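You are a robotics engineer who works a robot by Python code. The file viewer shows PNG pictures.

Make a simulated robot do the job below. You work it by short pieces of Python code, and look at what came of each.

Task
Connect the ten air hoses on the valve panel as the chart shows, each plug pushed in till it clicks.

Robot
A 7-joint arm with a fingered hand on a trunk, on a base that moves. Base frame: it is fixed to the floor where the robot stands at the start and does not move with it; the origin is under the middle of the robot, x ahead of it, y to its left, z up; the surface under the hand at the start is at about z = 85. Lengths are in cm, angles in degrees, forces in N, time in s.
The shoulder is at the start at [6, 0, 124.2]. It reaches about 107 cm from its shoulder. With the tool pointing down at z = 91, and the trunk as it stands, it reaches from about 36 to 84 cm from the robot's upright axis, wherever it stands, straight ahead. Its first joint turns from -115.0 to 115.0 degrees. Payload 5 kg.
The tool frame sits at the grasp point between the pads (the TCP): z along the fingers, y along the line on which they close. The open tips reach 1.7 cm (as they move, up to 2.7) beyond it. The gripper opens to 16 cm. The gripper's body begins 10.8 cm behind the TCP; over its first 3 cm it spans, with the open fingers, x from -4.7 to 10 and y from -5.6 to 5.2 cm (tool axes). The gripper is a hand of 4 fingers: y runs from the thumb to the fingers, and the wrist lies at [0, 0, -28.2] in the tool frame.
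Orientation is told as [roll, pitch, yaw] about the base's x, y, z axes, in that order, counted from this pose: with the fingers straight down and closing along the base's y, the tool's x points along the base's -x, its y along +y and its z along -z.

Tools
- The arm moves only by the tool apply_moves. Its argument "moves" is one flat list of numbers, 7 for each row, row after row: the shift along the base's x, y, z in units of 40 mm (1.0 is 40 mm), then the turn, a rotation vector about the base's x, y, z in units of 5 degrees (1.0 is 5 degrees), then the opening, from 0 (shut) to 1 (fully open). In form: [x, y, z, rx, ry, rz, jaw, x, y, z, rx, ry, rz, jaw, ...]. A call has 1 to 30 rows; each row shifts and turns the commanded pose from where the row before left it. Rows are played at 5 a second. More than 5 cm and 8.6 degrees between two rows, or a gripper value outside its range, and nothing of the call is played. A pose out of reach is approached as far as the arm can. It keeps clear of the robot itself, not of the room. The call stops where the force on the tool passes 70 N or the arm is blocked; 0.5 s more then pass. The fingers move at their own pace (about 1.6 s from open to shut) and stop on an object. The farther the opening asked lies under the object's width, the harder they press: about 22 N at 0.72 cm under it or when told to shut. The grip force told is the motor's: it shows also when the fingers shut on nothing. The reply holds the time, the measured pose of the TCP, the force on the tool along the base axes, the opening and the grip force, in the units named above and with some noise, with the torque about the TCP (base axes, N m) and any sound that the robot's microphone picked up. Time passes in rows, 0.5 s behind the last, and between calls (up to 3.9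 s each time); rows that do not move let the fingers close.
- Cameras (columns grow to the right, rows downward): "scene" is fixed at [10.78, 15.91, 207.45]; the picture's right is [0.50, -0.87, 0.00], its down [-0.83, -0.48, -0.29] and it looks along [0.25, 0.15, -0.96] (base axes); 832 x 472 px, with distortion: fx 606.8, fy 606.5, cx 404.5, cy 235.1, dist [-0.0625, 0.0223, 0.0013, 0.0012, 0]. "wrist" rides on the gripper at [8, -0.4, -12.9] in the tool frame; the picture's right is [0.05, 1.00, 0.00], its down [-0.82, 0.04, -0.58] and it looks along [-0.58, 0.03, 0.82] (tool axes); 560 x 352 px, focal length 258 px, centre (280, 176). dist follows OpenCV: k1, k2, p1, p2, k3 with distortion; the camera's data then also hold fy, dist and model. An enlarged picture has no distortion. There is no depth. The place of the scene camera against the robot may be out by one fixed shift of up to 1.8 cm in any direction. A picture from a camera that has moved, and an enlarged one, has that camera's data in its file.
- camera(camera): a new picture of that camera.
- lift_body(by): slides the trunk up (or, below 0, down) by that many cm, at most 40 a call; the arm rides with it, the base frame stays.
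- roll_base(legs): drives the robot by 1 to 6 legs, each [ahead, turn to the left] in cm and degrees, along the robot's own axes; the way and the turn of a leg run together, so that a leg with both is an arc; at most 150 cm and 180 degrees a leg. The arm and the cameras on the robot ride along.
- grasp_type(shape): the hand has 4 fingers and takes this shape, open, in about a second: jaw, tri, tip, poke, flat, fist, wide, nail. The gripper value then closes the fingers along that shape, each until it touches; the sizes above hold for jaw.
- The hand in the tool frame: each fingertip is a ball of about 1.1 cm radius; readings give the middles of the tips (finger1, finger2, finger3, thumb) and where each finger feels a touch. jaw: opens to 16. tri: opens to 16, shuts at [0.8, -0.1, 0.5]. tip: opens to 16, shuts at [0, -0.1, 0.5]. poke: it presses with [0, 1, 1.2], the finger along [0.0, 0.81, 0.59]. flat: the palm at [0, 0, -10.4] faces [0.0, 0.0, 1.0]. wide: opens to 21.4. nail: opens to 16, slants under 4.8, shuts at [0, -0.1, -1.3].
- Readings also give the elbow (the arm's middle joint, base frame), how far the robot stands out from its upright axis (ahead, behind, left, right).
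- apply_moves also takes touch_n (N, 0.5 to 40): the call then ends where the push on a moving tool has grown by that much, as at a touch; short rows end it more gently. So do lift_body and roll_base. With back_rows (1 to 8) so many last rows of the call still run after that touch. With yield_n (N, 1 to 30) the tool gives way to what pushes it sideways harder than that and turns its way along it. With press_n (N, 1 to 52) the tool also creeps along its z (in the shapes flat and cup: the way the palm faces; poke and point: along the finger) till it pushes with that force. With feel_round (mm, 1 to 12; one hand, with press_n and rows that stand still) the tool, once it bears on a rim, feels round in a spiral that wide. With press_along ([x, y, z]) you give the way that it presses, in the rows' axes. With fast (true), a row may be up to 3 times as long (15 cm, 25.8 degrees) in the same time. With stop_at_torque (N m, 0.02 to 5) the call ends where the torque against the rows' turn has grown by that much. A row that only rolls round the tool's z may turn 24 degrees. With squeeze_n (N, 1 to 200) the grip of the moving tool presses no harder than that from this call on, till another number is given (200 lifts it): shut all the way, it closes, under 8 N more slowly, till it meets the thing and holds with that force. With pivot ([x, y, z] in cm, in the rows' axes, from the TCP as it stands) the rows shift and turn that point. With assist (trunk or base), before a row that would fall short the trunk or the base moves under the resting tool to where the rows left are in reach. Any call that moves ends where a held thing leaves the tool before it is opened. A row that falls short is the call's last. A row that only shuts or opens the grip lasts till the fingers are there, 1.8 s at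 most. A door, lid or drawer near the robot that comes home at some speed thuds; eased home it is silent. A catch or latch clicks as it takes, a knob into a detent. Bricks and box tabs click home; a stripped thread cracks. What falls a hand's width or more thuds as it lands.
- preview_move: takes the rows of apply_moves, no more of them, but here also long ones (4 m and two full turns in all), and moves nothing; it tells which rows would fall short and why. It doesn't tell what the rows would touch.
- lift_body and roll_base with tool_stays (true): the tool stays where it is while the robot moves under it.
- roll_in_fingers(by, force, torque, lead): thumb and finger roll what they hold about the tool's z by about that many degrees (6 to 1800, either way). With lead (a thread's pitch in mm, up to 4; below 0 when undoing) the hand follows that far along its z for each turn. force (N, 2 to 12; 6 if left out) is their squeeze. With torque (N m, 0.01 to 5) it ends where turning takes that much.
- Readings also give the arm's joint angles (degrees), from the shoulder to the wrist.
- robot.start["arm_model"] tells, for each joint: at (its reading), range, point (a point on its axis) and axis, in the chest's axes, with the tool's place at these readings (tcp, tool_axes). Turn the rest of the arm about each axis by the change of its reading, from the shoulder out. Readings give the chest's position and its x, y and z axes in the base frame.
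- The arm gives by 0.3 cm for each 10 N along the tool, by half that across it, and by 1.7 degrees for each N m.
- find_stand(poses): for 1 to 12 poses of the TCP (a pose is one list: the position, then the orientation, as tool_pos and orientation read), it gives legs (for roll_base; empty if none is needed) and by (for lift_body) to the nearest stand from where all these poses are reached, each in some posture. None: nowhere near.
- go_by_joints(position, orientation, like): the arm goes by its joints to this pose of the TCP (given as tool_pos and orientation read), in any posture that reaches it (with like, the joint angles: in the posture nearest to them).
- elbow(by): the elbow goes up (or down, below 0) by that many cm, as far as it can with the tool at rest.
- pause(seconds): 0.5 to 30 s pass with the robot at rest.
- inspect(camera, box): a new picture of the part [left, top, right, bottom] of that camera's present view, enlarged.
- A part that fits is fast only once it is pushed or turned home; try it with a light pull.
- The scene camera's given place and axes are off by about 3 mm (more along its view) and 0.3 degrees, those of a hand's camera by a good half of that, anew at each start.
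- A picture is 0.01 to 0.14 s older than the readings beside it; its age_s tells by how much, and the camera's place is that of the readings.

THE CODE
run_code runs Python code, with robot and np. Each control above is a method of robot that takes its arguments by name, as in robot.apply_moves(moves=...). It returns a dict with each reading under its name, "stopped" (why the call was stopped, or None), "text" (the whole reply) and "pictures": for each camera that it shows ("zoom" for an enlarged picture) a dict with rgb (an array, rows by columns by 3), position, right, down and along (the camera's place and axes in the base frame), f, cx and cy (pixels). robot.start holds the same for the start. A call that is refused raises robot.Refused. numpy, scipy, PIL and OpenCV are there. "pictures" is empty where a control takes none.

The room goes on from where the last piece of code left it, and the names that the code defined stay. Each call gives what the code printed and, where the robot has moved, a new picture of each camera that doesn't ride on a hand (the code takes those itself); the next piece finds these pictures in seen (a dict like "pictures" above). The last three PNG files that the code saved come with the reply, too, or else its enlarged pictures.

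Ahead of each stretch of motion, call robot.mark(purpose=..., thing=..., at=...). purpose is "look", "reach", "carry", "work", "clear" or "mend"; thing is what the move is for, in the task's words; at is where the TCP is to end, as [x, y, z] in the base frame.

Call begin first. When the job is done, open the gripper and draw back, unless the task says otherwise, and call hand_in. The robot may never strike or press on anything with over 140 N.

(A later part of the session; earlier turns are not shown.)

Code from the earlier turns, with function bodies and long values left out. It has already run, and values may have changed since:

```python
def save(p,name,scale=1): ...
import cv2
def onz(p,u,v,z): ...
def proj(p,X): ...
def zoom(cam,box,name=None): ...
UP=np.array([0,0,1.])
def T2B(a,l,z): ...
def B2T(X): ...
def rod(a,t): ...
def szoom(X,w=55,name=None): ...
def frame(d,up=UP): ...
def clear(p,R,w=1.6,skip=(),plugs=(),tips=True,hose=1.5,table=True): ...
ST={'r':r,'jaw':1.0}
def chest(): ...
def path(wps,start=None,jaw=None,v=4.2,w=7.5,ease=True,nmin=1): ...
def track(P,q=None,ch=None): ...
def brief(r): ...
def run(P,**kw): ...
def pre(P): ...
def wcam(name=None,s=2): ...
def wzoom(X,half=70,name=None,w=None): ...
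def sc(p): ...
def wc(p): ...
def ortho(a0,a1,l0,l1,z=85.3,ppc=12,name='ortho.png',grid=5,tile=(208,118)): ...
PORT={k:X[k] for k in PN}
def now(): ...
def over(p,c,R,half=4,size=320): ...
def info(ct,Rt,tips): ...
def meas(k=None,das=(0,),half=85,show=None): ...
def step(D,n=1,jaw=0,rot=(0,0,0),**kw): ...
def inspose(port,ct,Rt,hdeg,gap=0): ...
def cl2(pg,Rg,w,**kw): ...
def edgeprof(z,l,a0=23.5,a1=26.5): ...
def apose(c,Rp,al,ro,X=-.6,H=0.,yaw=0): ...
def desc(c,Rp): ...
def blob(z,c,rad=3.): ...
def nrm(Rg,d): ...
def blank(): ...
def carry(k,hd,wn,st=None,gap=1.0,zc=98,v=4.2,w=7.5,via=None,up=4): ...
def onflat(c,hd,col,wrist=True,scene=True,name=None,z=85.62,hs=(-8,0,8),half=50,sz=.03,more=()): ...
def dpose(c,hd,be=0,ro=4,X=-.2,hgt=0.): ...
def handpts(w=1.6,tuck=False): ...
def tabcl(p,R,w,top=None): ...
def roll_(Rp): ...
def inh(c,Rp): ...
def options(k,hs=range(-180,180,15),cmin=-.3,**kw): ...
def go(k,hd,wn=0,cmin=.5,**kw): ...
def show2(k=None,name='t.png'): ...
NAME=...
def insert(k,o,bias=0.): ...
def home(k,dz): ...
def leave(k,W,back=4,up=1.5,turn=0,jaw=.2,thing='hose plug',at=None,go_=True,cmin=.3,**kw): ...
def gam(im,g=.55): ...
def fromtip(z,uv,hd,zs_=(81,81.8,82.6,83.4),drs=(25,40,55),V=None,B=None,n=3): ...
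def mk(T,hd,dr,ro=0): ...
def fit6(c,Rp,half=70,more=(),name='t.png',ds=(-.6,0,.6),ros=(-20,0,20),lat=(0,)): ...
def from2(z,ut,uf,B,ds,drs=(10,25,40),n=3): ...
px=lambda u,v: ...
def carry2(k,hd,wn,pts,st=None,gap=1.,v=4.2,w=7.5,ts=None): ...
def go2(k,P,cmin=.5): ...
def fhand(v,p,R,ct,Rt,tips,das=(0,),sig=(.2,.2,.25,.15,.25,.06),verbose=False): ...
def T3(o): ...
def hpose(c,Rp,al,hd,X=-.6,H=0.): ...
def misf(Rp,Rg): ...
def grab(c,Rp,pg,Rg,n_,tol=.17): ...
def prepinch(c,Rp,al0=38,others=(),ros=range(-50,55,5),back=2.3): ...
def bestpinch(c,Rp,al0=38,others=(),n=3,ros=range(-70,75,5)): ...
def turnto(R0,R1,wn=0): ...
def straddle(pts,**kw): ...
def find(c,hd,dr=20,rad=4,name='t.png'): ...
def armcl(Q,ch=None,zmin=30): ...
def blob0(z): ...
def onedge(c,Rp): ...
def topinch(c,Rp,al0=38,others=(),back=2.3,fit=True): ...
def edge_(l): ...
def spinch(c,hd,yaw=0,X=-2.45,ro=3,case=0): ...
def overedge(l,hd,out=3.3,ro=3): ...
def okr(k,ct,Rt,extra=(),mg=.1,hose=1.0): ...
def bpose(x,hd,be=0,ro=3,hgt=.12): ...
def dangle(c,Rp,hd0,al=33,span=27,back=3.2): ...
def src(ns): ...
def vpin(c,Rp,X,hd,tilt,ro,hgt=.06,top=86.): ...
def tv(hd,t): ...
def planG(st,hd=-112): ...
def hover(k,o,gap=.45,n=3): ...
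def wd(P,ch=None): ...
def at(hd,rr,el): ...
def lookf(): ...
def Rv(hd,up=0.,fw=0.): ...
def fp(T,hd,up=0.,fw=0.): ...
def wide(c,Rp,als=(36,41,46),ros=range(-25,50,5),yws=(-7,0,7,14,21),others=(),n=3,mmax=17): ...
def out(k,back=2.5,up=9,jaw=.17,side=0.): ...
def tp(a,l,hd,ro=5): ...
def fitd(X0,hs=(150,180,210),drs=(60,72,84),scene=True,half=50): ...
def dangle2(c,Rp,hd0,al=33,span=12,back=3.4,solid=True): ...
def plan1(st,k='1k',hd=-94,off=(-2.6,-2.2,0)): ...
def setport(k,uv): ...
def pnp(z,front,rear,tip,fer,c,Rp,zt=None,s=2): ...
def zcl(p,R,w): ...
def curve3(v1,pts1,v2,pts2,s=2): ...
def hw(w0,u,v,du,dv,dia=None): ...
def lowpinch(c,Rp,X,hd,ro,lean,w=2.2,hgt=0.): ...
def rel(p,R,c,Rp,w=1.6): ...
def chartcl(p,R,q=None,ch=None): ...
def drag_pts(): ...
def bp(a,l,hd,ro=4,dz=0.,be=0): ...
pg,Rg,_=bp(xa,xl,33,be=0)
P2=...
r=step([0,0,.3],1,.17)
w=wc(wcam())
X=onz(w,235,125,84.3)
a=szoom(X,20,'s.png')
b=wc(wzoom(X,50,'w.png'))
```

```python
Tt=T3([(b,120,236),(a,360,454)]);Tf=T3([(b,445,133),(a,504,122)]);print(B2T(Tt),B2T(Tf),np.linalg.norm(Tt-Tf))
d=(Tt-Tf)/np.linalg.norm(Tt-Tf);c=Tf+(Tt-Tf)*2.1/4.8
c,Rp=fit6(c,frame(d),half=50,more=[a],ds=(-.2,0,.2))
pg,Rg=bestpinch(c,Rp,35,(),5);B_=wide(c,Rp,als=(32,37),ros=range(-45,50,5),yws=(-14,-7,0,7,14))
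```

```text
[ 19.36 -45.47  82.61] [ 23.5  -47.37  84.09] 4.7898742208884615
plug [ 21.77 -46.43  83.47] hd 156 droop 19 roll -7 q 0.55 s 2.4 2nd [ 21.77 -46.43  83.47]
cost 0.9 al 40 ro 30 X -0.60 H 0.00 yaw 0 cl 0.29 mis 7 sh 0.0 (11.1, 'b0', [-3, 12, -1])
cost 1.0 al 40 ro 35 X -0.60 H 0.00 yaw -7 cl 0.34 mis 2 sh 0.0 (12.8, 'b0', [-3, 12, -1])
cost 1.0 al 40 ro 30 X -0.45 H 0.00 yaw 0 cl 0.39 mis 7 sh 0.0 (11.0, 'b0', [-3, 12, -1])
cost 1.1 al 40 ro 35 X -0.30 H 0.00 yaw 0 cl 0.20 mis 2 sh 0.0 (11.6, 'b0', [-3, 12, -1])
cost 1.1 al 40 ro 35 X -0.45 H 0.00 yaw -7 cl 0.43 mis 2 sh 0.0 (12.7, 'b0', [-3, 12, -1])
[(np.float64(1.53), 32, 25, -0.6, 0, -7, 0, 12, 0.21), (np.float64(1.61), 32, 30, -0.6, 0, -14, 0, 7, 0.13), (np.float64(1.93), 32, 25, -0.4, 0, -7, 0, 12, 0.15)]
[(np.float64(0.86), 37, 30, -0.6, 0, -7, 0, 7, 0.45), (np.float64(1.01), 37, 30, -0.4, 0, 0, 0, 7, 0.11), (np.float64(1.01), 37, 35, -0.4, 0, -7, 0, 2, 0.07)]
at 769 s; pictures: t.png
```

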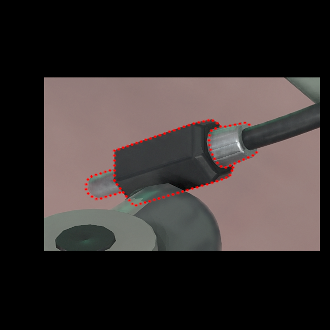

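```python
pg,Rg=apose(c,Rp,37,32,-.6,0,-5);n_=nrm(Rg,Rp[:,0]);print(misf(Rp,Rg),tabcl(pg,Rg,2.4),tabcl(pg+2.3*n_,Rg,2.7));p0,R0=now()
f=turnto(R0,Rg,0)
P1=path([(p0+2.5*UP,f(.08),.17),(pg+5*UP+1.5*n_,f(.7),.17),(pg+2.4*n_,Rg,.17)],v=2.5,w=8);print(len(P1),pre(P1),[round(float(tabcl(a,b,2.7)),1) for a,b,j in P1])
Q,e,m=track(P1+[(pg,Rg,0)]);print(e,m.round(),Q[-1].round())
ct,Rt=Rg.T@(c-pg),Rg.T@Rp;print(okr('2k',ct,Rt))
ch2=np.array(chest(),float);ch2[2]+=14
for hd in (-100,-115):
  for wn in (0,-1):
    pi,Ri=inspose('2k',ct,Rt,hd,.8);f=turnto(Rg,Ri,wn)
    P=path([(T2B(22,-38,101),f(.3),0),(T2B(26,-20,103),f(.7),0),(T2B(30,-5,99),f(.97),0),(pi,Ri,0)],start=(pg+14*UP,Rg),jaw=0,w=8)
    Q2,e,m=track(P,q=Q[-1],ch=ch2);print(hd,wn,round(e,1),m.round(),Q2[-1].round(),min(wd(P,ch2)))
blank()
```

```text
4.575171272720922 0.21156977174775493 1.9129486522087442
turn 134
20 every row is in reach [0.3, 1.2, 2.5, 2.6, 2.7, 2.7, 2.8, 2.9, 3.0, 3.1, 3.2, 3.4, 3.7, 3.9, 4.0, 3.9, 3.6, 3.3, 2.7, 2.0]
0.019458482038225543 [ 40.  59. 118.  35.  95.  50.   1.] [  72.   79.   29.   62.  -69.  113. -168.]
-120..-100 -85..-85 85..85
turn 80
-100 0 0.0 [ 2. 62. 79.  7. 64. 53.  1.] [  91.   93.   53.  137. -100.   48. -150.] 34
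turn -280
-100 -1 0.0 [ 38.  60. 116.   7.  91.  51.   9.] [ 27.  56.   3. 137.  73.  36.  68.] 34
turn 65
-115 0 0.0 [ 8. 78. 91.  2. 89. 54.  2.] [  54.   62.   22.  142.  -65.  -18. -126.] 31
turn -295
-115 -1 0.0 [ 38.  59. 116.   2.  69.  52.   9.] [ 31.  58.   3. 142.  95.  40.  54.] 31
at 769 s; pictures: scene, t.png
```

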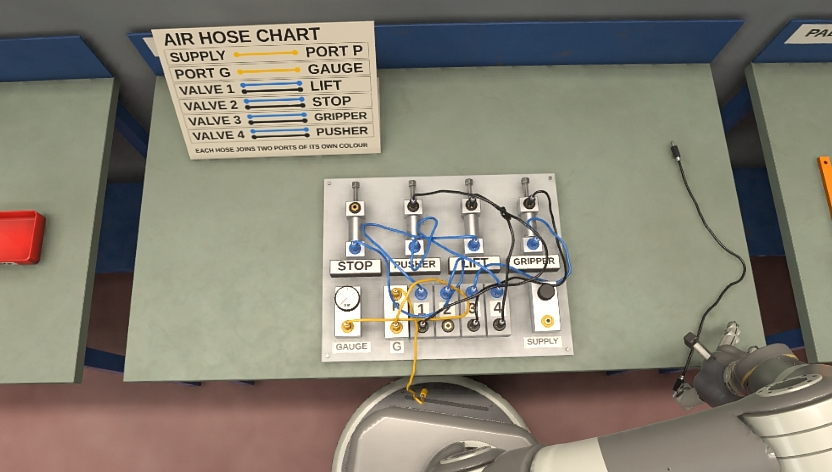

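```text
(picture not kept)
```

```python
for al,ro,yw,X in ((37,32,-5,-.6),(39,33,0,-.55),(40,35,4,-.4)):
    pg,Rg=apose(c,Rp,al,ro,X,0,yw);n_=nrm(Rg,Rp[:,0]);f=turnto(R0,Rg,-1)
    P1=path([(p0+4*UP,f(.08),.17),(pg+8*UP+1.5*n_,f(.75),.17),(pg+2.4*n_,Rg,.17)],v=2.5,w=8.3)+[(pg,Rg,.15)];print(round(float(tabcl(pg,Rg,2.4)),2),len(P1),pre(P1))
    for dz in (0,14):
        ch2=np.array(chest(),float);ch2[2]+=dz;q0=track([0,(p0+dz*UP*.5,R0,0),(p0,R0,0)],ch=ch2)[0][-1]
        Q,e,m=track(P1,q=q0,ch=ch2);print(dz,round(e,1),m.round(),Q[-1].round())
```

```text
turn -226
0.21 31 every row is in reach
0 0.0 [ 51.  58.  95.  34. 147.  47.  23.] [ 32.  87. -52.  62.   1. 117. 149.]
14 0.0 [ 50.  49.  91.  38. 151.  46.  16.] [ 38. 106. -56.  40.  13. 118. 156.]
turn -222
0.02 31 every row is in reach
0 0.0 [ 51.  58.  96.  34. 149.  55.  23.] [ 30.  84. -51.  68.   5. 109. 149.]
14 0.0 [ 50.  52.  92.  42. 146.  55.  19.] [ 34. 103. -55.  50.  18. 109. 153.]
turn -218
-0.18 30 every row is in reach
0 0.0 [ 51.  58.  97.  34. 150.  59.  25.] [ 29.  82. -50.  71.   7. 104. 147.]
14 0.0 [ 50.  54.  94.  42. 144.  60.  22.] [ 33. 101. -53.  54.  20. 104. 150.]
at 769 s; pictures: scene
```

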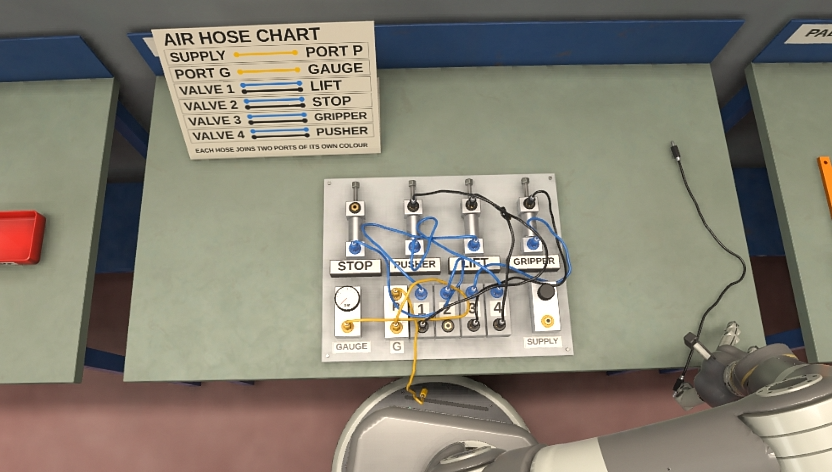

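```python
pg,Rg=apose(c,Rp,37,32,-.6,0,-5);n_=nrm(Rg,Rp[:,0]);f=turnto(R0,Rg,-1)
P1=path([(p0+4*UP,f(.08,0),.17),(pg+8*UP+1.5*n_,f(.75,.6),.17),(pg+2.4*n_,Rg,.17)],v=2.5,w=8.3);t=pre(P1);print(len(P1),t,[round(float(tabcl(a,b,2.7)),1) for a,b,j in P1])
if t.startswith('every'):
    robot.mark(purpose='reach',thing='black hose plug',at=pg.tolist());run(P1)
    c,Rp=fit6(c,Rp,lat=(-.25,0,.25),ds=(-.3,0,.3));z=ST['zz'];save(gam(z['rgb'],.5),'w.png',2)
    pg,Rg=bestpinch(c,Rp,36,(),3);B_=wide(c,Rp,als=(34,37),ros=range(10,50,5),yws=(-14,-7,0,7))
```

```text
turn -226
31 every row is in reach [0.3, 1.3, 3.4, 4.3, 4.6, 4.7, 4.9, 5.0, 5.2, 5.4, 5.6, 5.7, 5.8, 5.8, 5.9, 5.9, 5.8, 5.8, 5.7, 5.7, 5.6, 5.7, 5.6, 5.4, 4.8, 4.2, 3.5, 2.7, 2.3, 2.1, 2.0]
t 775.6 T [ 21.23 -47.47  86.07] o [36.7, 28.0, 32.3] F [0.2, -0.4, 0.4] M [0.0, 0.01, 0.0] w 2.59 g 0.0 q [ 32  86 -53  63  -1 119 147] stop: None
   | joints allow a turn about the tool's z of: [70.0, -360.0]
plug [ 21.77 -46.35  83.65] hd 159 droop 20 roll -2 q 0.66 s 3.4 2nd [ 21.77 -46.35  83.65]
cost 0.8 al 40 ro 30 X -0.60 H 0.00 yaw -7 cl 0.40 mis 2 sh 0.0 (11.7, 'b0', [-3, 12, -1])
cost 0.8 al 40 ro 25 X -0.60 H 0.00 yaw 0 cl 0.44 mis 7 sh 0.0 (10.2, 'b0', [-3, 12, -1])
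cost 0.9 al 40 ro 30 X -0.30 H 0.00 yaw 0 cl 0.15 mis 2 sh 0.0 (10.6, 'b0', [-3, 12, -1])
[(np.float64(0.82), 34, 25, -0.6, 0, -7, 0, 7, 0.16), (np.float64(1.22), 34, 25, -0.4, 0, -7, 0, 7, 0.29), (np.float64(1.3), 34, 25, -0.6, 0.12, -7, 0, 7, 0.25)]
[(np.float64(0.53), 37, 30, -0.6, 0, -7, 0, 2, 0.1), (np.float64(0.57), 37, 25, -0.6, 0, 0, 0, 7, 0.16), (np.float64(0.82), 37, 25, -0.6, 0, -7, 0, 7, 0.47)]
at 776 s; pictures: scene, t.png, w.png
```

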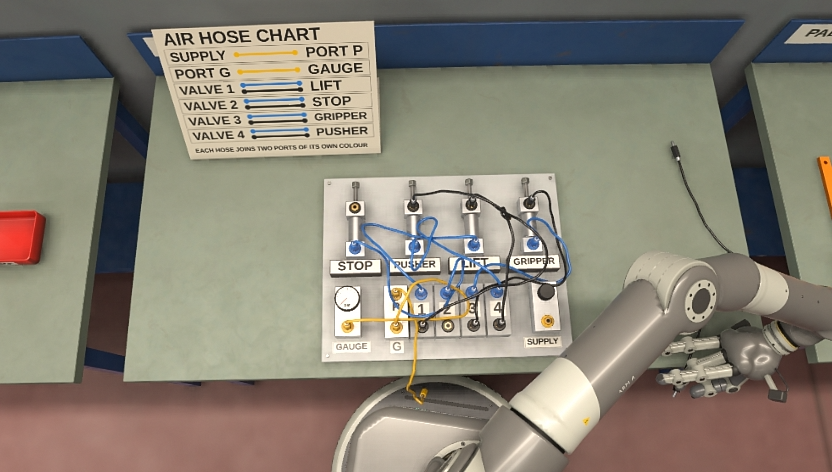

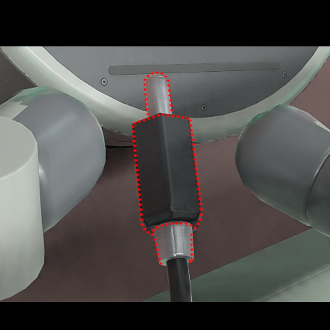

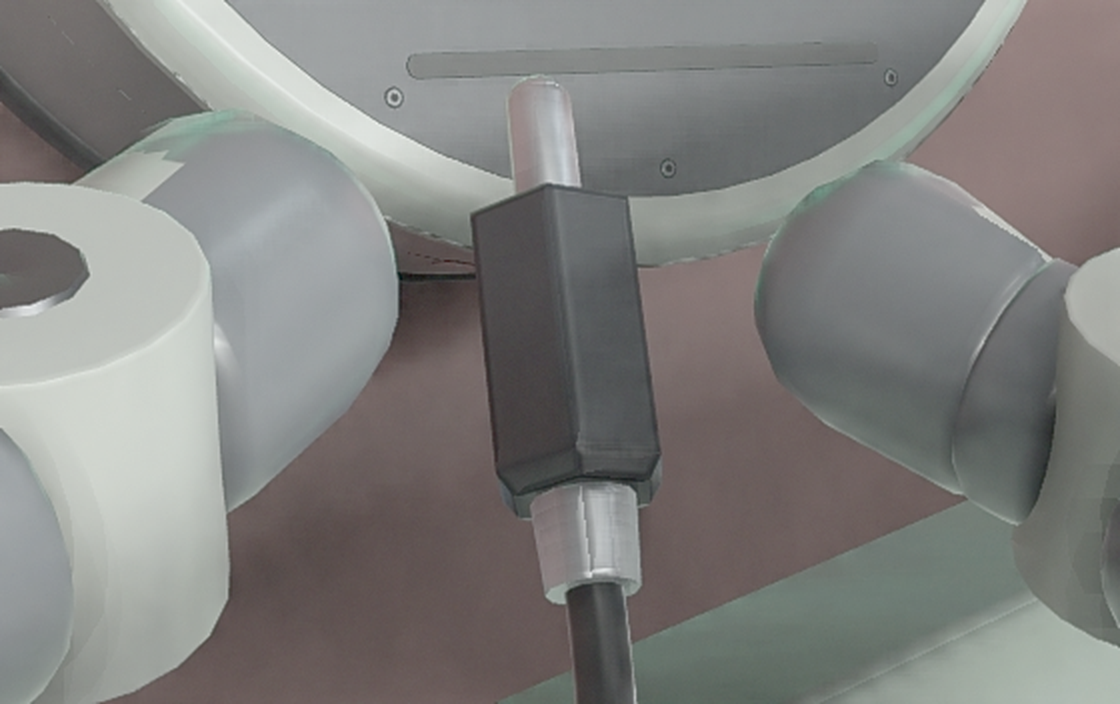

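```python
pg,Rg=apose(c,Rp,37.5,28,-.55,0,-4);print(misf(Rp,Rg),tabcl(pg,Rg,2.4));n_=nrm(Rg,Rp[:,0])
t=pre(path([(pg+1.7*n_,Rg,.17),(pg,Rg,.15)],v=1.4));print(t)
if t.startswith('every') and tabcl(pg,Rg,2.4)>.05:
    print(grab(c,Rp,pg,Rg,n_));print(okr('2k',ST['ct'],ST['Rt']))
```

```text
3.919967521964878 0.12243255977789369
every row is in reach
t 776.8 T [ 22.46 -46.56  84.01] o [31.9, 28.2, 33.1] F [0.6, 0.1, -0.6] M [-0.02, -0.03, 0.0] w 2.37 g 0.1 q [ 27  86 -55  68   7 110 151] stop: None
   | joints allow a turn about the tool's z of: [60.0, -360.0]
c [ 0.52 -0.17  0.44] alpha 36.1 side -3.9 pinch X -0.21 H -0.42 q 0.74 tilt 69.0 
not closed
False
-120..-90 60..60
at 777 s; pictures: scene, t.png
```

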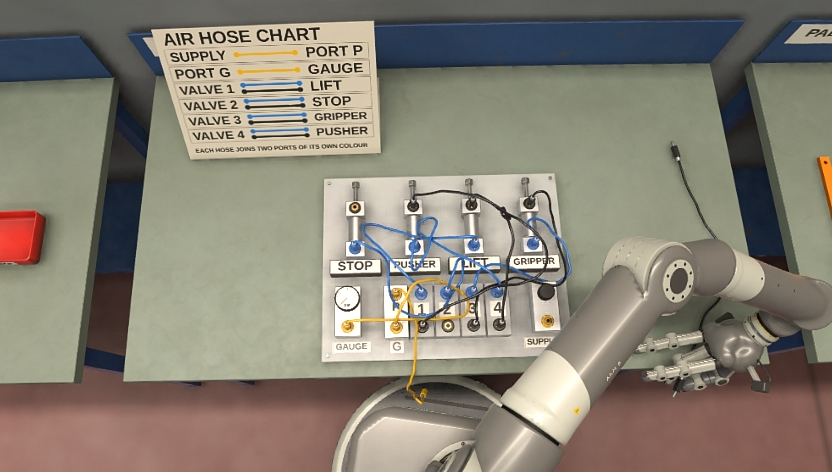

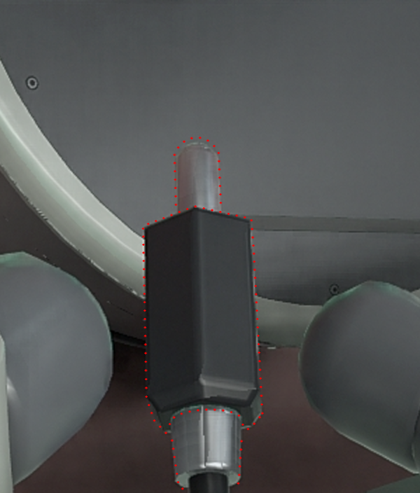

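```python
zp=z;p,R=now();z=wc(wzoom(c,70));save(gam(z['rgb'],.5),'w.png',2)
zs=szoom(c,20);save(gam(over(zs,c,Rp,4,400),.6),'t.png',1)
Ra=Rp@rod(np.array([1.,0,0]),np.radians(0))
cq,Rq=pnp(zp,[(471,215),(549,184),(628,198),None],[(497,475),(580,448),(661,455),None],(540,74),(594,592),c,Rp,None);print(desc(cq,Rq),info(R.T@(cq-p),R.T@Rq,ST['r']['fingertips']))
```

```text
rms 1.02
[ 21.76 -46.35  83.7 ] hd 160 droop 19 roll -5 c [ 0.52 -0.15  0.65] alpha 38.7 side -3.8 pinch X -0.38 H -0.28
at 777 s; pictures: w.png, t.png
```

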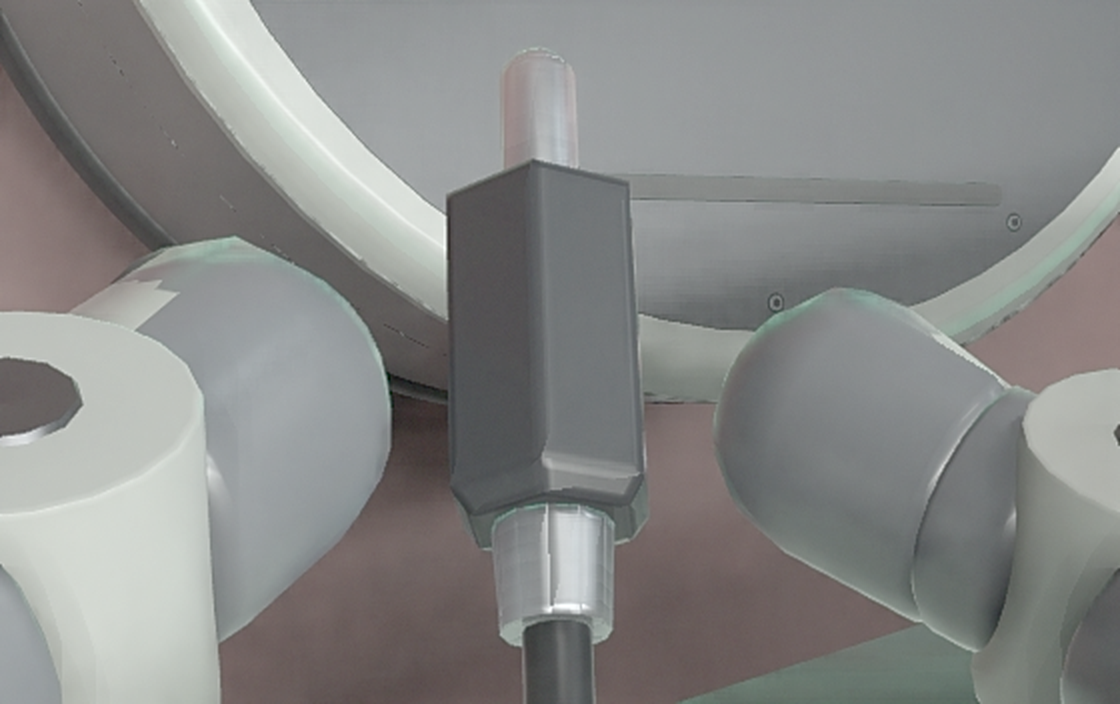

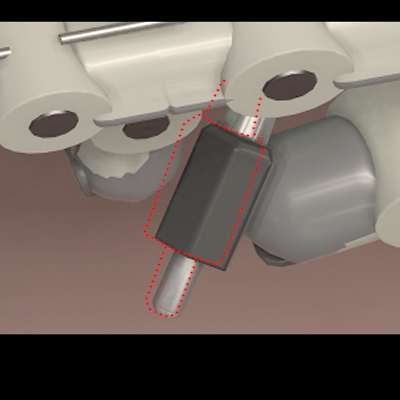

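```python
cq,Rq=pnp(z,[(447,196),(533,160),(629,181),None],[(451,488),(545,455),(643,472),None],(539,48),(556,630),c,Rp,None);tips=ST['r']['fingertips']
ct,Rt=R.T@(cq-p),R.T@Rq;print(desc(cq,Rq),info(ct,Rt,tips),B2T(p-pg))
n_=nrm(R,Rq[:,0]);m=p+R@((np.array(tips[1])+tips[3])/2)-cq;D=-(m@n_)*n_+(-.5-m@Rq[:,0])*Rq[:,0];print(B2T(D),tabcl(p+D,R,2.3))
if np.linalg.norm(D)<.6:
    step(D,1,.15);p,R=now();ST['ct'],ST['Rt']=R.T@(cq-p),R.T@Rq
    r=step([0,0,0],1,0,squeeze_n=22);brief(r);meas();show2()
```

```text
rms 1.14
[ 21.84 -46.24  83.46] hd 159 droop 20 roll -5 c [ 0.33 -0.15  0.84] alpha 37.6 side -3.8 pinch X -0.42 H -0.02 [ 0.04  0.11 -0.25]
[ 0.07 -0.03  0.04] -0.04498190766601051
t 778.7 T [ 22.55 -46.6   84.02] o [31.9, 28.2, 33.1] F [-0.6, -0.8, 0.1] M [0.0, 0.01, -0.03] w 0.95 g 22.0 q [ 27  86 -55  68   7 110 151] stop: None
   | mean force: [0.2, -0.01, -0.12]
   | touch: [-, [0.18, 0.61, 0.44], -, [0.1, -0.68, 0.27]]
   | joints allow a turn about the tool's z of: [60.0, -360.0]
c [ 0.42 -0.18  0.91] alpha 42.1 side -2.2 pinch X -0.63 H -0.03 q 0.57 tilt 75.0
at 779 s; pictures: scene, t.png
```

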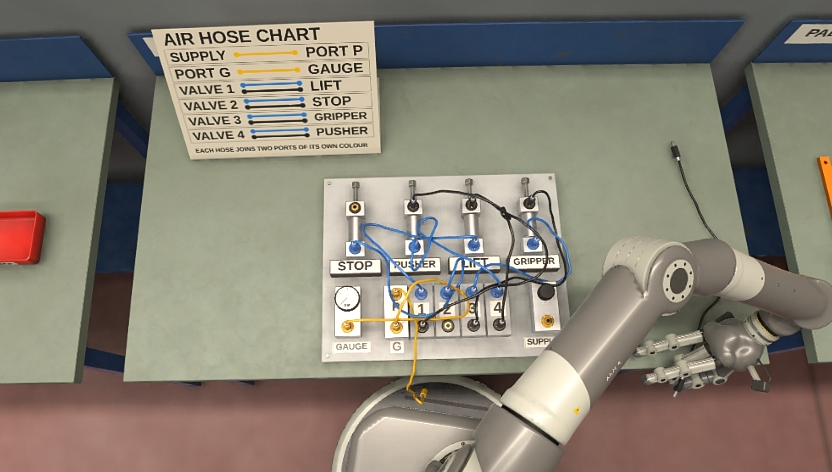

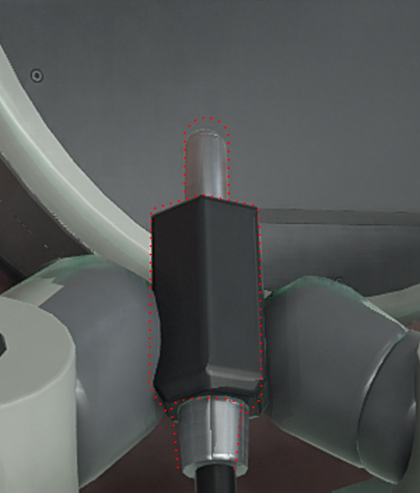

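```python
ST['ct'],ST['Rt']=R.T@(cq-p),R.T@Rq;print(info(ST['ct'],ST['Rt'],ST['r']['fingertips']),okr('2k',ST['ct'],ST['Rt']))
ortho(22,68,-28,26,z=95,ppc=20,name='t.png');z=wc(wzoom(cq,70));save(gam(z['rgb'],.5),'w.png',2)
```

```text
c [ 0.29 -0.22  0.92] alpha 37.6 side -3.7 pinch X -0.56 H 0.04 -120..-100 -85..-85
at 779 s; pictures: t.png, w.png
```

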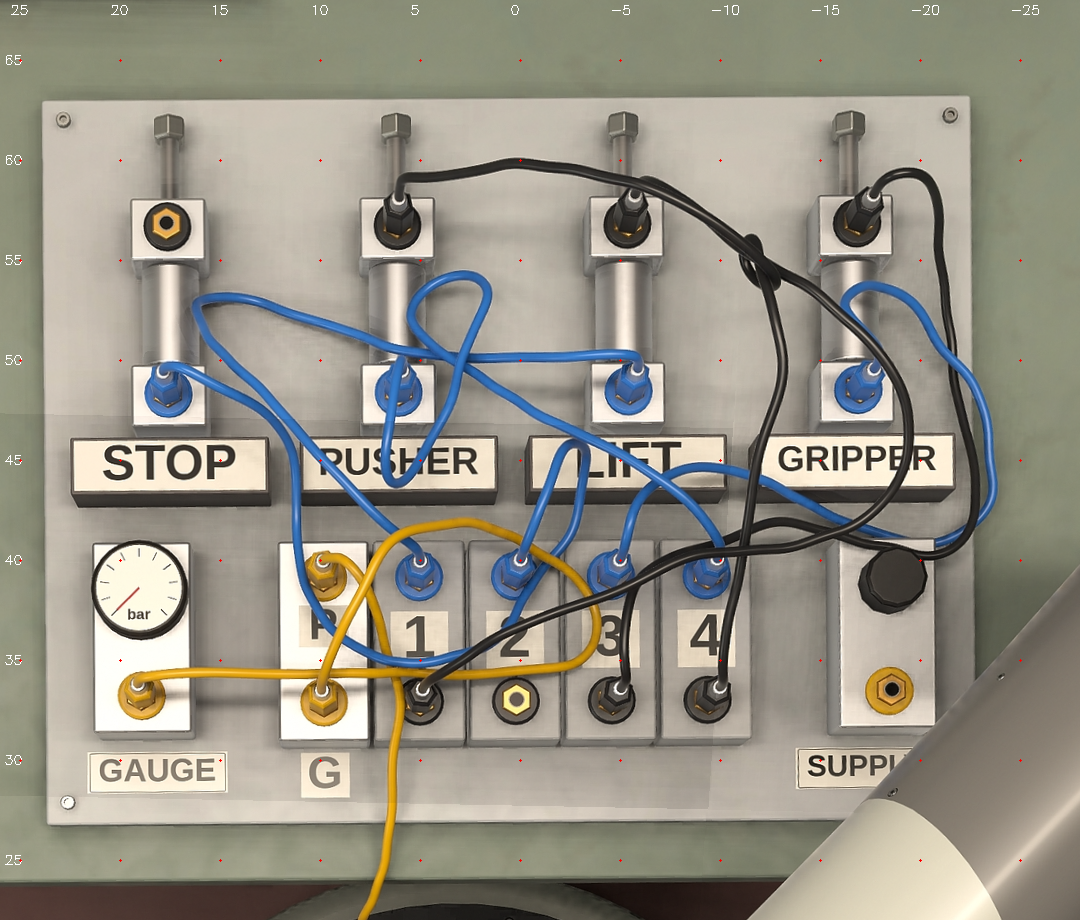

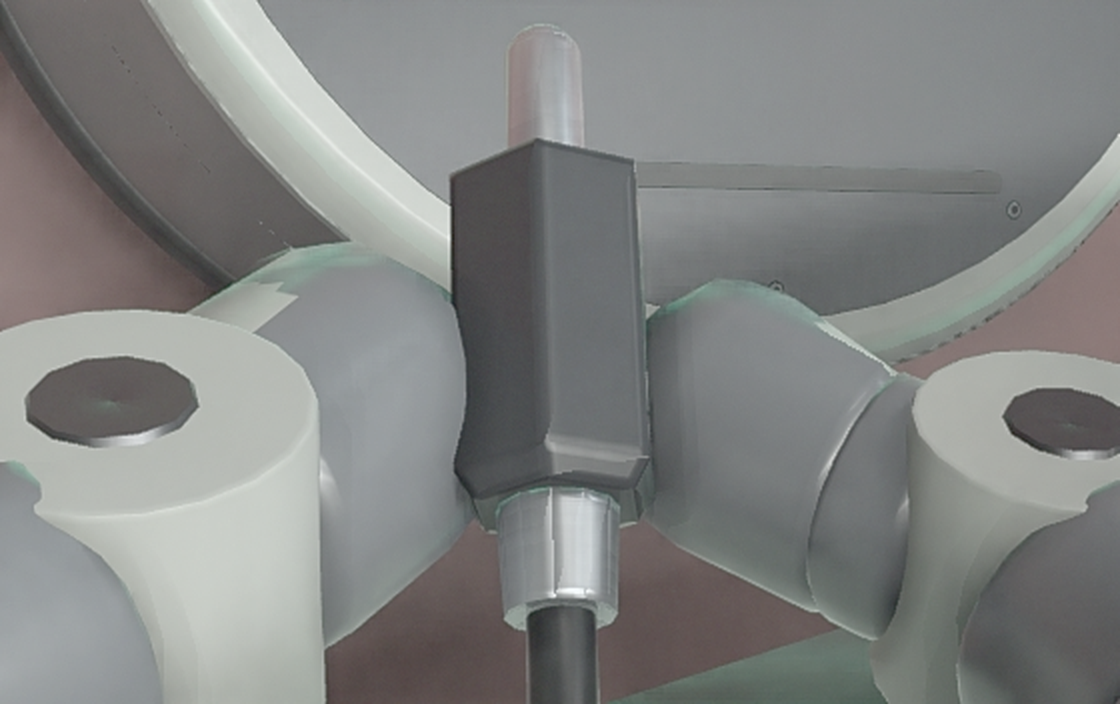

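```python
c2_,R2_=pnp(z,[(451,176),(538,139),(635,160),None],[(455,470),(550,435),(649,456),None],(544,24),(561,615),cq,Rq,None)
ST['ct'],ST['Rt']=R.T@(c2_-p),R.T@R2_;print(info(ST['ct'],ST['Rt'],ST['r']['fingertips']),okr('2k',ST['ct'],ST['Rt']))
robot.mark(purpose='carry',thing='hose plug to port '+NAME['2k'],at=(PORT['2k']+3*UP).tolist())
r=robot.lift_body(by=14);ST['r']=r;brief(r)
p0,R0=now();pi,Ri=inspose('2k',ST['ct'],ST['Rt'],-100,1.1);f=turnto(R0,Ri,0)
W=[(T2B(24.5,-40,104),f(.25),0),(T2B(30,-26,109),f(.62),0),(T2B(32.5,-11,106),f(.92),0),(pi+T2B(-1.8,-1,4.5),Ri,0),(pi+T2B(-1.6,0,1.6),Ri,0),(pi,Ri,0)]
P=path(W,jaw=0,v=4,w=8);print(len(P),pre(P),wd(P),[cl2(a,b,1.4)[0][0] for a,b,j in P]);blank()
```

```text
rms 1.42
c [ 0.49 -0.13  0.73] alpha 37.9 side -3.7 pinch X -0.53 H -0.24 -120..-105 -90..-85
t 780.9 T [ 22.57 -46.62  97.99] o [31.9, 28.2, 33.1] F [-0.1, -1.0, -0.5] M [0.04, -0.01, 0.0] w 0.95 g 22.3 q [ 27  86 -54  68   6 110 151] stop: None
   | touch: [-, [0.24, 0.7, 0.43], -, [0.09, -0.64, 0.23]]
turn 81
18 every row is in reach [69, 68, 65, 63, 60, 58, 55, 52, 50, 47, 44, 41, 38, 35, 34, 33, 34, 36] [10.7, 11.7, 13.5, 15.3, 16.8, 18.3, 19.2, 18.3, 17.1, 16.0, 13.2, 10.6, 8.8, 7.5, 5.3, 3.9, 2.2, 1.5]
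at 781 s; pictures: scene, t.png
```

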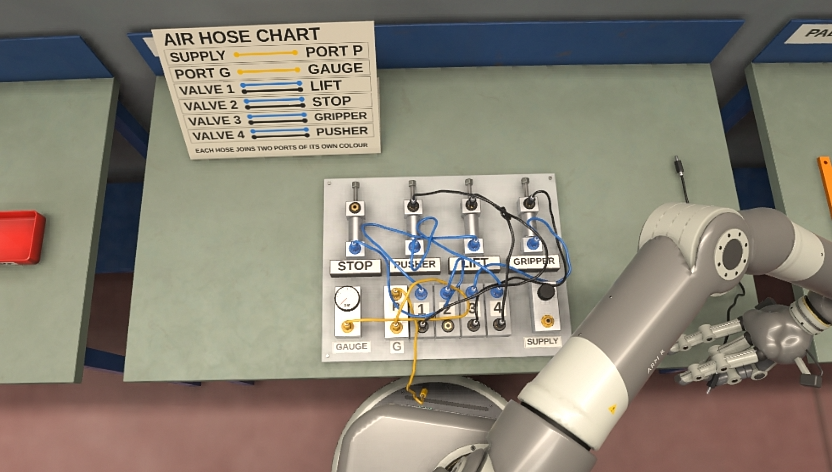

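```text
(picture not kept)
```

```python
for hd in (-98,-102,-106,-110):
    pi,Ri=inspose('2k',ST['ct'],ST['Rt'],hd,-1.45);print(hd,clear(pi,Ri,1.,skip=['2k'],hose=1.)[:2],clear(pi,Ri,2.2,skip=['2k'],hose=1.)[0],wd([(pi,Ri,0)]))
pi,Ri=inspose('2k',ST['ct'],ST['Rt'],-104,1.1);f=turnto(R0,Ri,0)
W=[(T2B(24.5,-40,104),f(.25),0),(T2B(30,-26,109),f(.62),0),(T2B(33,-11,106),f(.92),0),(pi+T2B(-1.4,-1.3,4.2),Ri,0),(pi+T2B(-1.4,-.1,1.5),Ri,0),(pi,Ri,0)]
P=path(W,jaw=0,v=4,w=8);t=pre(P);print(t,wd(P)[-6:])
if t.startswith('every'):
    robot.mark(purpose='carry',thing='hose plug to port '+NAME['2k'],at=pi.tolist());r=run(P)
    p,R=now();ct,Rt=ST['ct'],ST['Rt'];z=wc(wzoom(p+R@(ct+1.3*Rt[:,0]),75));save(gam(z['rgb'],.6),'w.png',2);wcam('t.png');print(proj(z,PORT['2k'])*2)
```

```text
-98 [(0.3, '3b', [0, -5, -4]), (0.8, 'box1', [1, -2, 2])] (-0.0, '3b', [0, -5, -4]) [38]
-102 [(0.4, '3b', [0, -5, -4]), (0.8, 'box1', [1, -2, 2])] (0.0, '3b', [0, -5, -4]) [37]
-106 [(0.6, '3b', [0, -5, -4]), (0.8, 'box1', [1, -2, 2])] (0.2, '3b', [0, -5, -4]) [36]
-110 [(0.8, 'box1', [1, -2, 2]), (0.8, '3b', [0, -5, -4])] (0.5, '3b', [0, -5, -4]) [35]
turn 77
every row is in reach [37, 35, 33, 33, 34, 35]
t 783.3 T [ 30.05 -25.82 108.67] o [29.9, -19.2, 67.8] F [0.9, -0.4, -0.5] M [0.08, 0.03, 0.01] w 0.0 g 10.4 q [ 13  48 -42 115  18  86 110] stop: stopped in row 10: the held thing left the tool; the commanded pose is now the measured one
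   | joints allow a turn about the tool's z of: [130.0, -360.0]
   | heard: thud
   | stopped in row 10: the held thing left the tool; the commanded pose is now the measured one
[716.43 354.72]
at 784 s; pictures: scene, w.png, t.png
```

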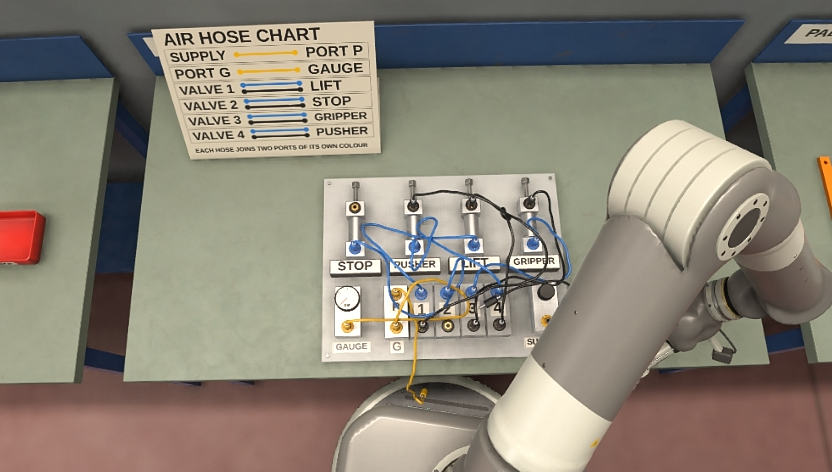

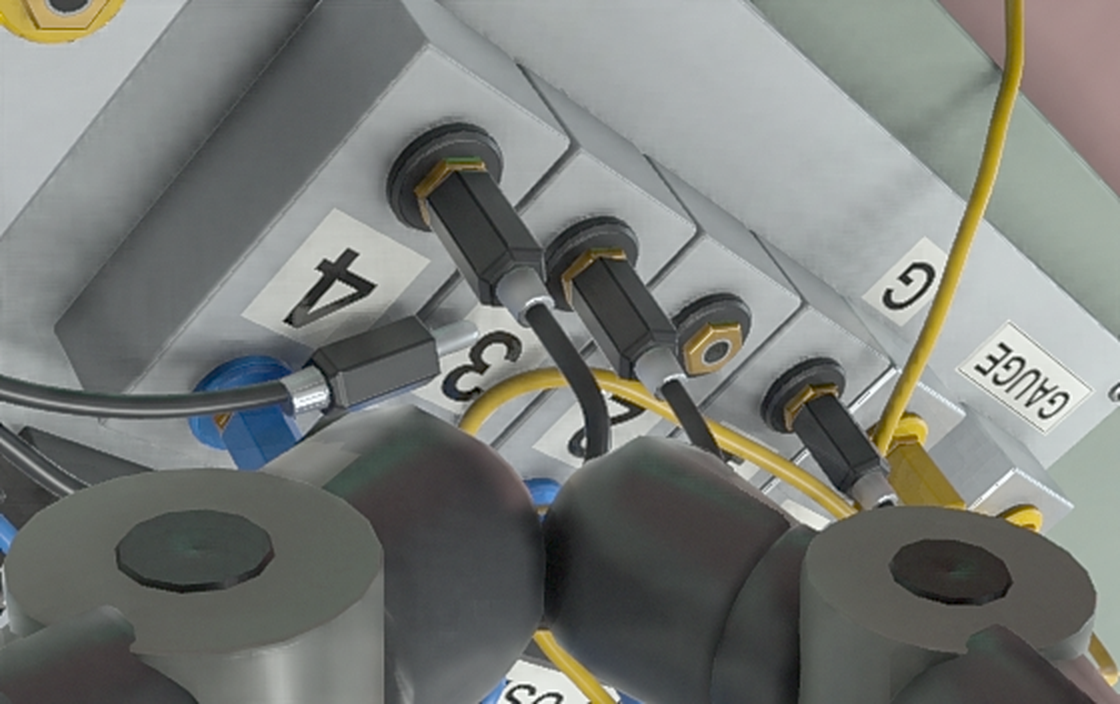

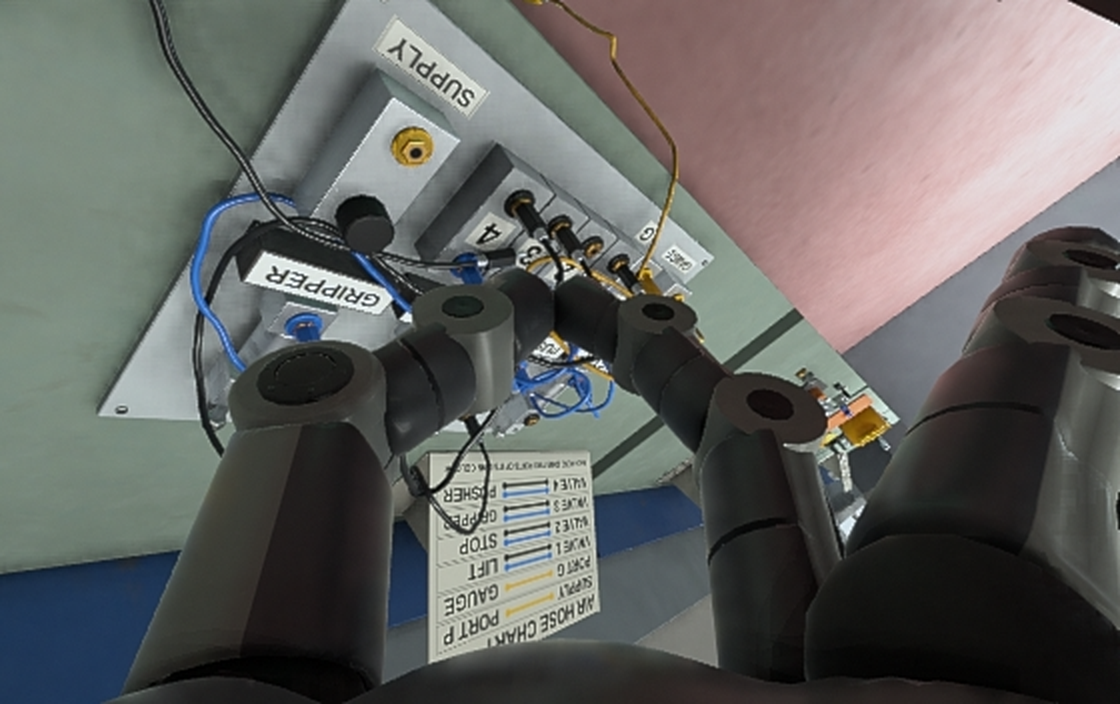

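```python
wA=wc(wcam());zA=wc(zoom('wrist',[95,70,275,175]));save(gam(zA['rgb'],.6),'w.png',2)
zs=sc(zoom('scene',[465,255,585,335]));save(gam(zs['rgb'],.8),'s.png',1.5);blank()
```

```text
at 784 s; pictures: w.png, s.png, t.png
```

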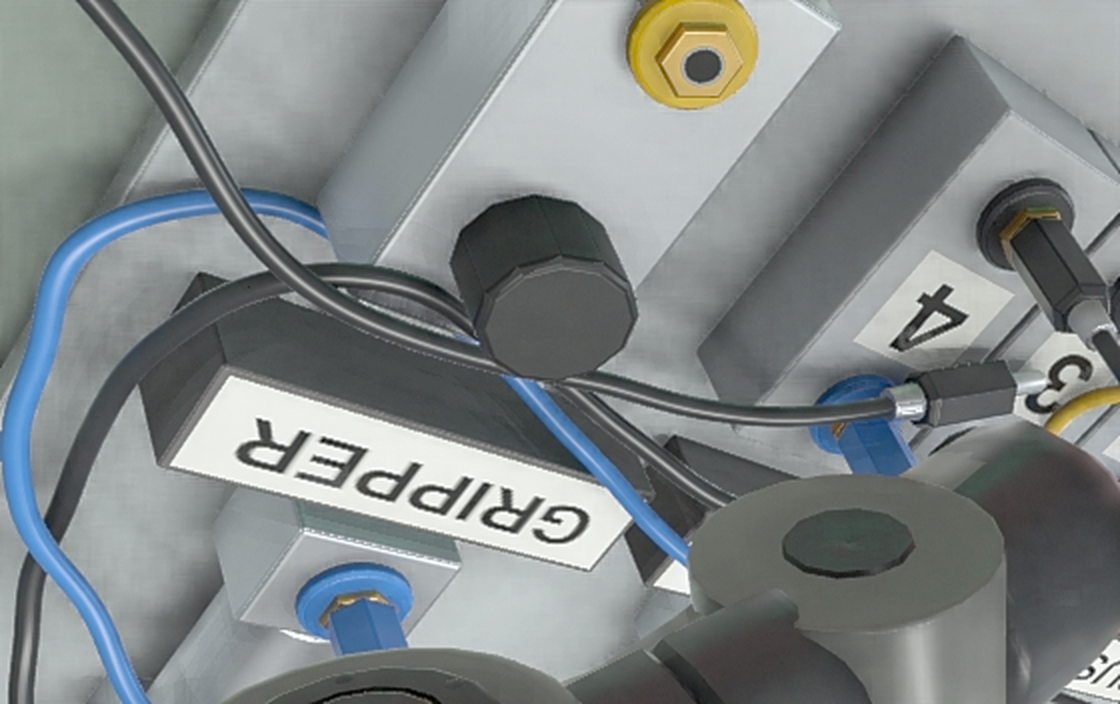

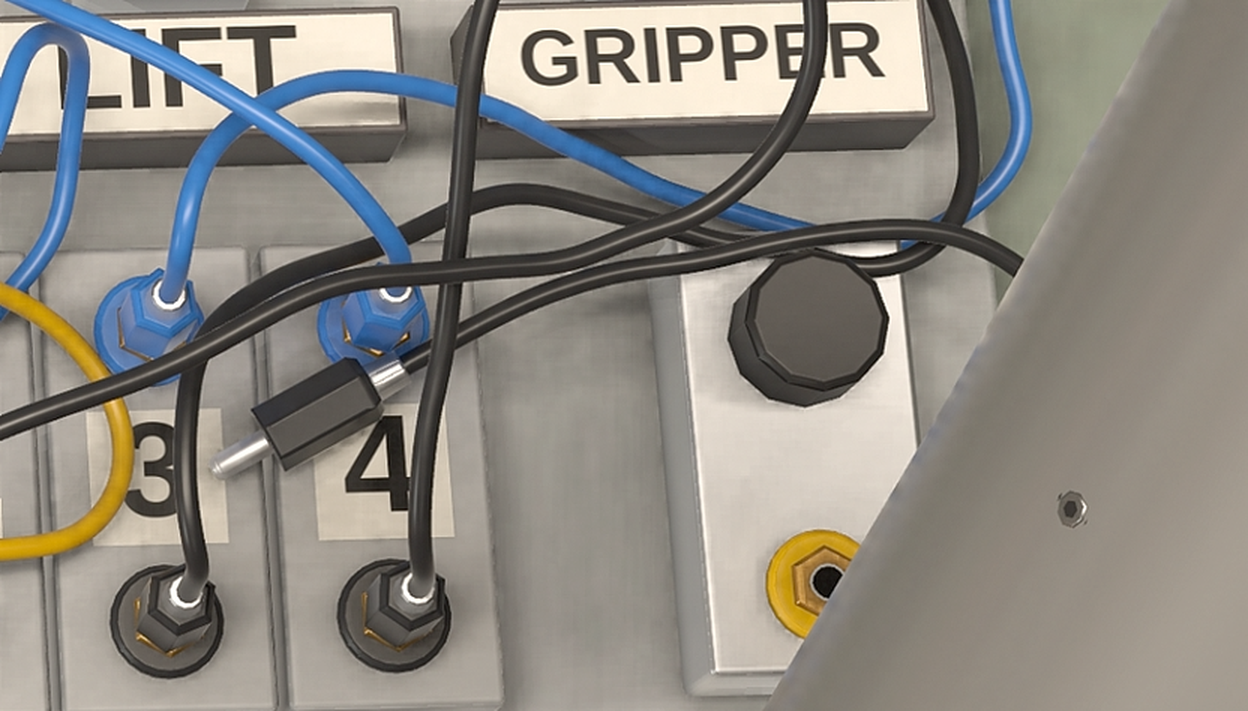

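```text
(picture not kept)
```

```python
for uv,zz in (((205,165),88),((150,80),87),((90,10),86)): print([B2T(onz(zA,uv[0]/2,uv[1]/2,q)).round(1) for q in (86,88,90)])
print([B2T(onz(wA,u/2,v/2,85.2)).round(1) for u,v in ((205,118),(175,60),(156,0))])
p0,R0=now();R1=Rv(-110,12,0);f=turnto(R0,R1,0)
P=path([(T2B(35,-28,103),f(.6),.1),(T2B(39.5,-28,94.5),R1,.1)],jaw=0,v=3.5,w=8);t=pre(P);print(t,[cl2(a,b,1.6)[0][0] for a,b,j in P])
if t.startswith('every'):
    robot.mark(purpose='mend',thing='fallen black hose',at=P[-1][0].tolist());run(P);wB=wc(wcam('w.png'));blank()
```

```text
[array([ 42.7, -24.2,  86. ]), array([ 41.6, -25. ,  88. ]), array([ 40.4, -25.9,  90. ])]
[array([ 41.5, -25.7,  86. ]), array([ 40.4, -26.5,  88. ]), array([ 39.3, -27.2,  90. ])]
[array([ 40.7, -27. ,  86. ]), array([ 39.6, -27.7,  88. ]), array([ 38.6, -28.4,  90. ])]
[array([ 40.5, -27.7,  85.2]), array([ 38.3, -29.9,  85.2]), array([ 36.1, -31.4,  85.2])]
turn 28
every row is in reach [16.9, 16.2, 14.6, 12.7, 10.7, 8.7, 6.4, 5.6]
t 785.5 T [ 39.7  -28.21  94.51] o [12.2, 0.1, 101.2] F [-0.8, 0.3, -0.9] M [0.02, 0.0, 0.0] w 1.78 g 0.0 q [ -5  62 -38 110  39  48 112] stop: None
   | joints allow a turn about the tool's z of: [90.0, -360.0]
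at 785 s; pictures: scene, w.png, t.png
```

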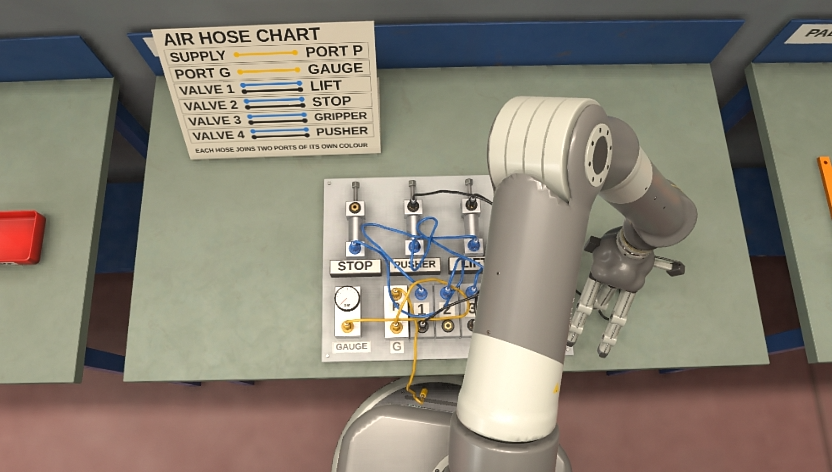

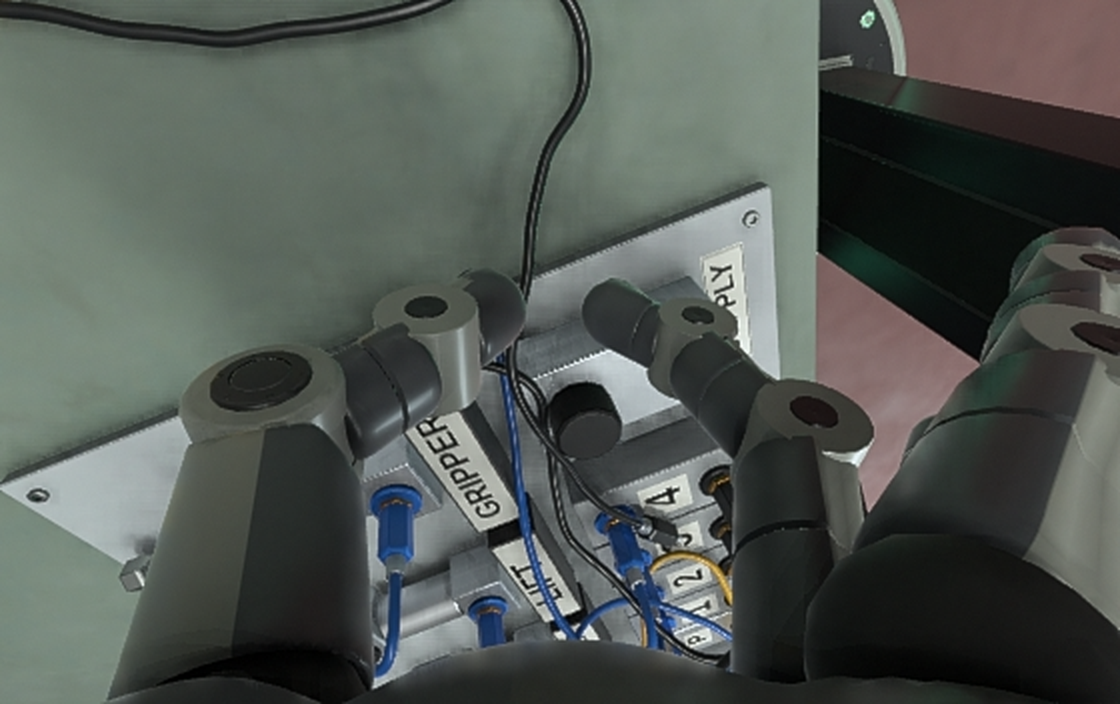

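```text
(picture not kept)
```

```python
curve3(wB,[(513,352),(519,330),(524,300),(527,270),(530,240),(534,205),(541,170),(556,138),(575,105)],wA,[(330,240),(295,226),(270,203),(250,175),(228,143),(205,118),(187,88),(173,57),(163,28),(156,0)])
for q in [(527,265,1,-10),(531,230,1,-10),(537,185,2,-10),(583,70,0,-10)]:
    ang,o,dm=hw(wB,*q);print(q[:2],B2T(o+dm*.48/ang))
print([B2T(onz(wB,u/2,v/2,85.2)).round(1) for u,v in ((585,60),(568,2),(445,3),(220,38),(2,10))]);blank()
```

```text
[ 41.9 -24.   89.1] 0.2; [ 41.2 -25.   89.1] 0.1; [ 40.6 -26.   88.7] 0.1; [ 40.  -26.9  88.1] 0.1; [ 39.5 -28.   87.8] 0.1; [ 38.8 -29.   87.2] 0.2; [ 38.1 -30.   86.4] 0.3; [ 37.1 -30.8  85.9] 0.1; [ 36.  -31.6  85.7] 2.0; 
(527, 265) [ 39.9  -27.42  88.72]
(531, 230) [ 39.31 -28.22  87.49]
(537, 185) [ 38.38 -29.61  86.96]
(583, 70) [ 35.27 -32.67  85.77]
[array([ 35.1, -32.9,  85.2]), array([ 35.2, -34.9,  85.2]), array([ 39.3, -36.1,  85.2]), array([ 46.7, -37.5,  85.2]), array([ 52. , -39.9,  85.2])]
at 785 s; pictures: t.png
```

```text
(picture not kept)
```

```python
Xh=T2B(40.17,-26.63,88.3);Rg=Rv(-116,11,0);pg=Xh-Rg@np.array([0,-.15,.47]);print(cl2(pg,Rg,1.6)[:3])
robot.mark(purpose='mend',thing='fallen black hose',at=pg.tolist())
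r=run(path([(pg+2.2*UP,Rg,.1),(pg,Rg,.1)],v=2.2),touch_n=5);p,R=now();wC=wc(wcam())
z=wc(wzoom(Xh,60));im=gam(z['rgb'],.6).copy();u,v=proj(z,p+R@[0,-.15,.47]);cv2.circle(im,(int(u),int(v)),2,(255,0,0),-1);u,v=proj(z,Xh);cv2.circle(im,(int(u),int(v)),2,(0,255,0),-1);save(im,'w.png',2);print(B2T(p+R@[0,-.15,.47]))
u,v=proj(wC,Xh)*2;ang,o,dm=hw(wC,u,v-20,0,-10);print(B2T(o+dm*.48/ang))
```

```text
[(1.4, 'b0', [-1, 2, 2]), (1.5, 'T', [-1, -2, 2]), (2.1, 'b2', [0, 3, -1])]
t 788.4 T [ 40.14 -26.65  88.84] o [10.9, 0.3, 95.4] F [-0.2, 0.1, 0.2] M [0.02, 0.07, 0.01] w 1.78 g 0.1 q [ -3  67 -33 108  47  43 116] stop: None
   | joints allow a turn about the tool's z of: [80.0, -360.0]
[ 40.13 -26.59  88.37]
[ 39.85 -27.18  88.21]
at 788 s; pictures: scene, w.png
```

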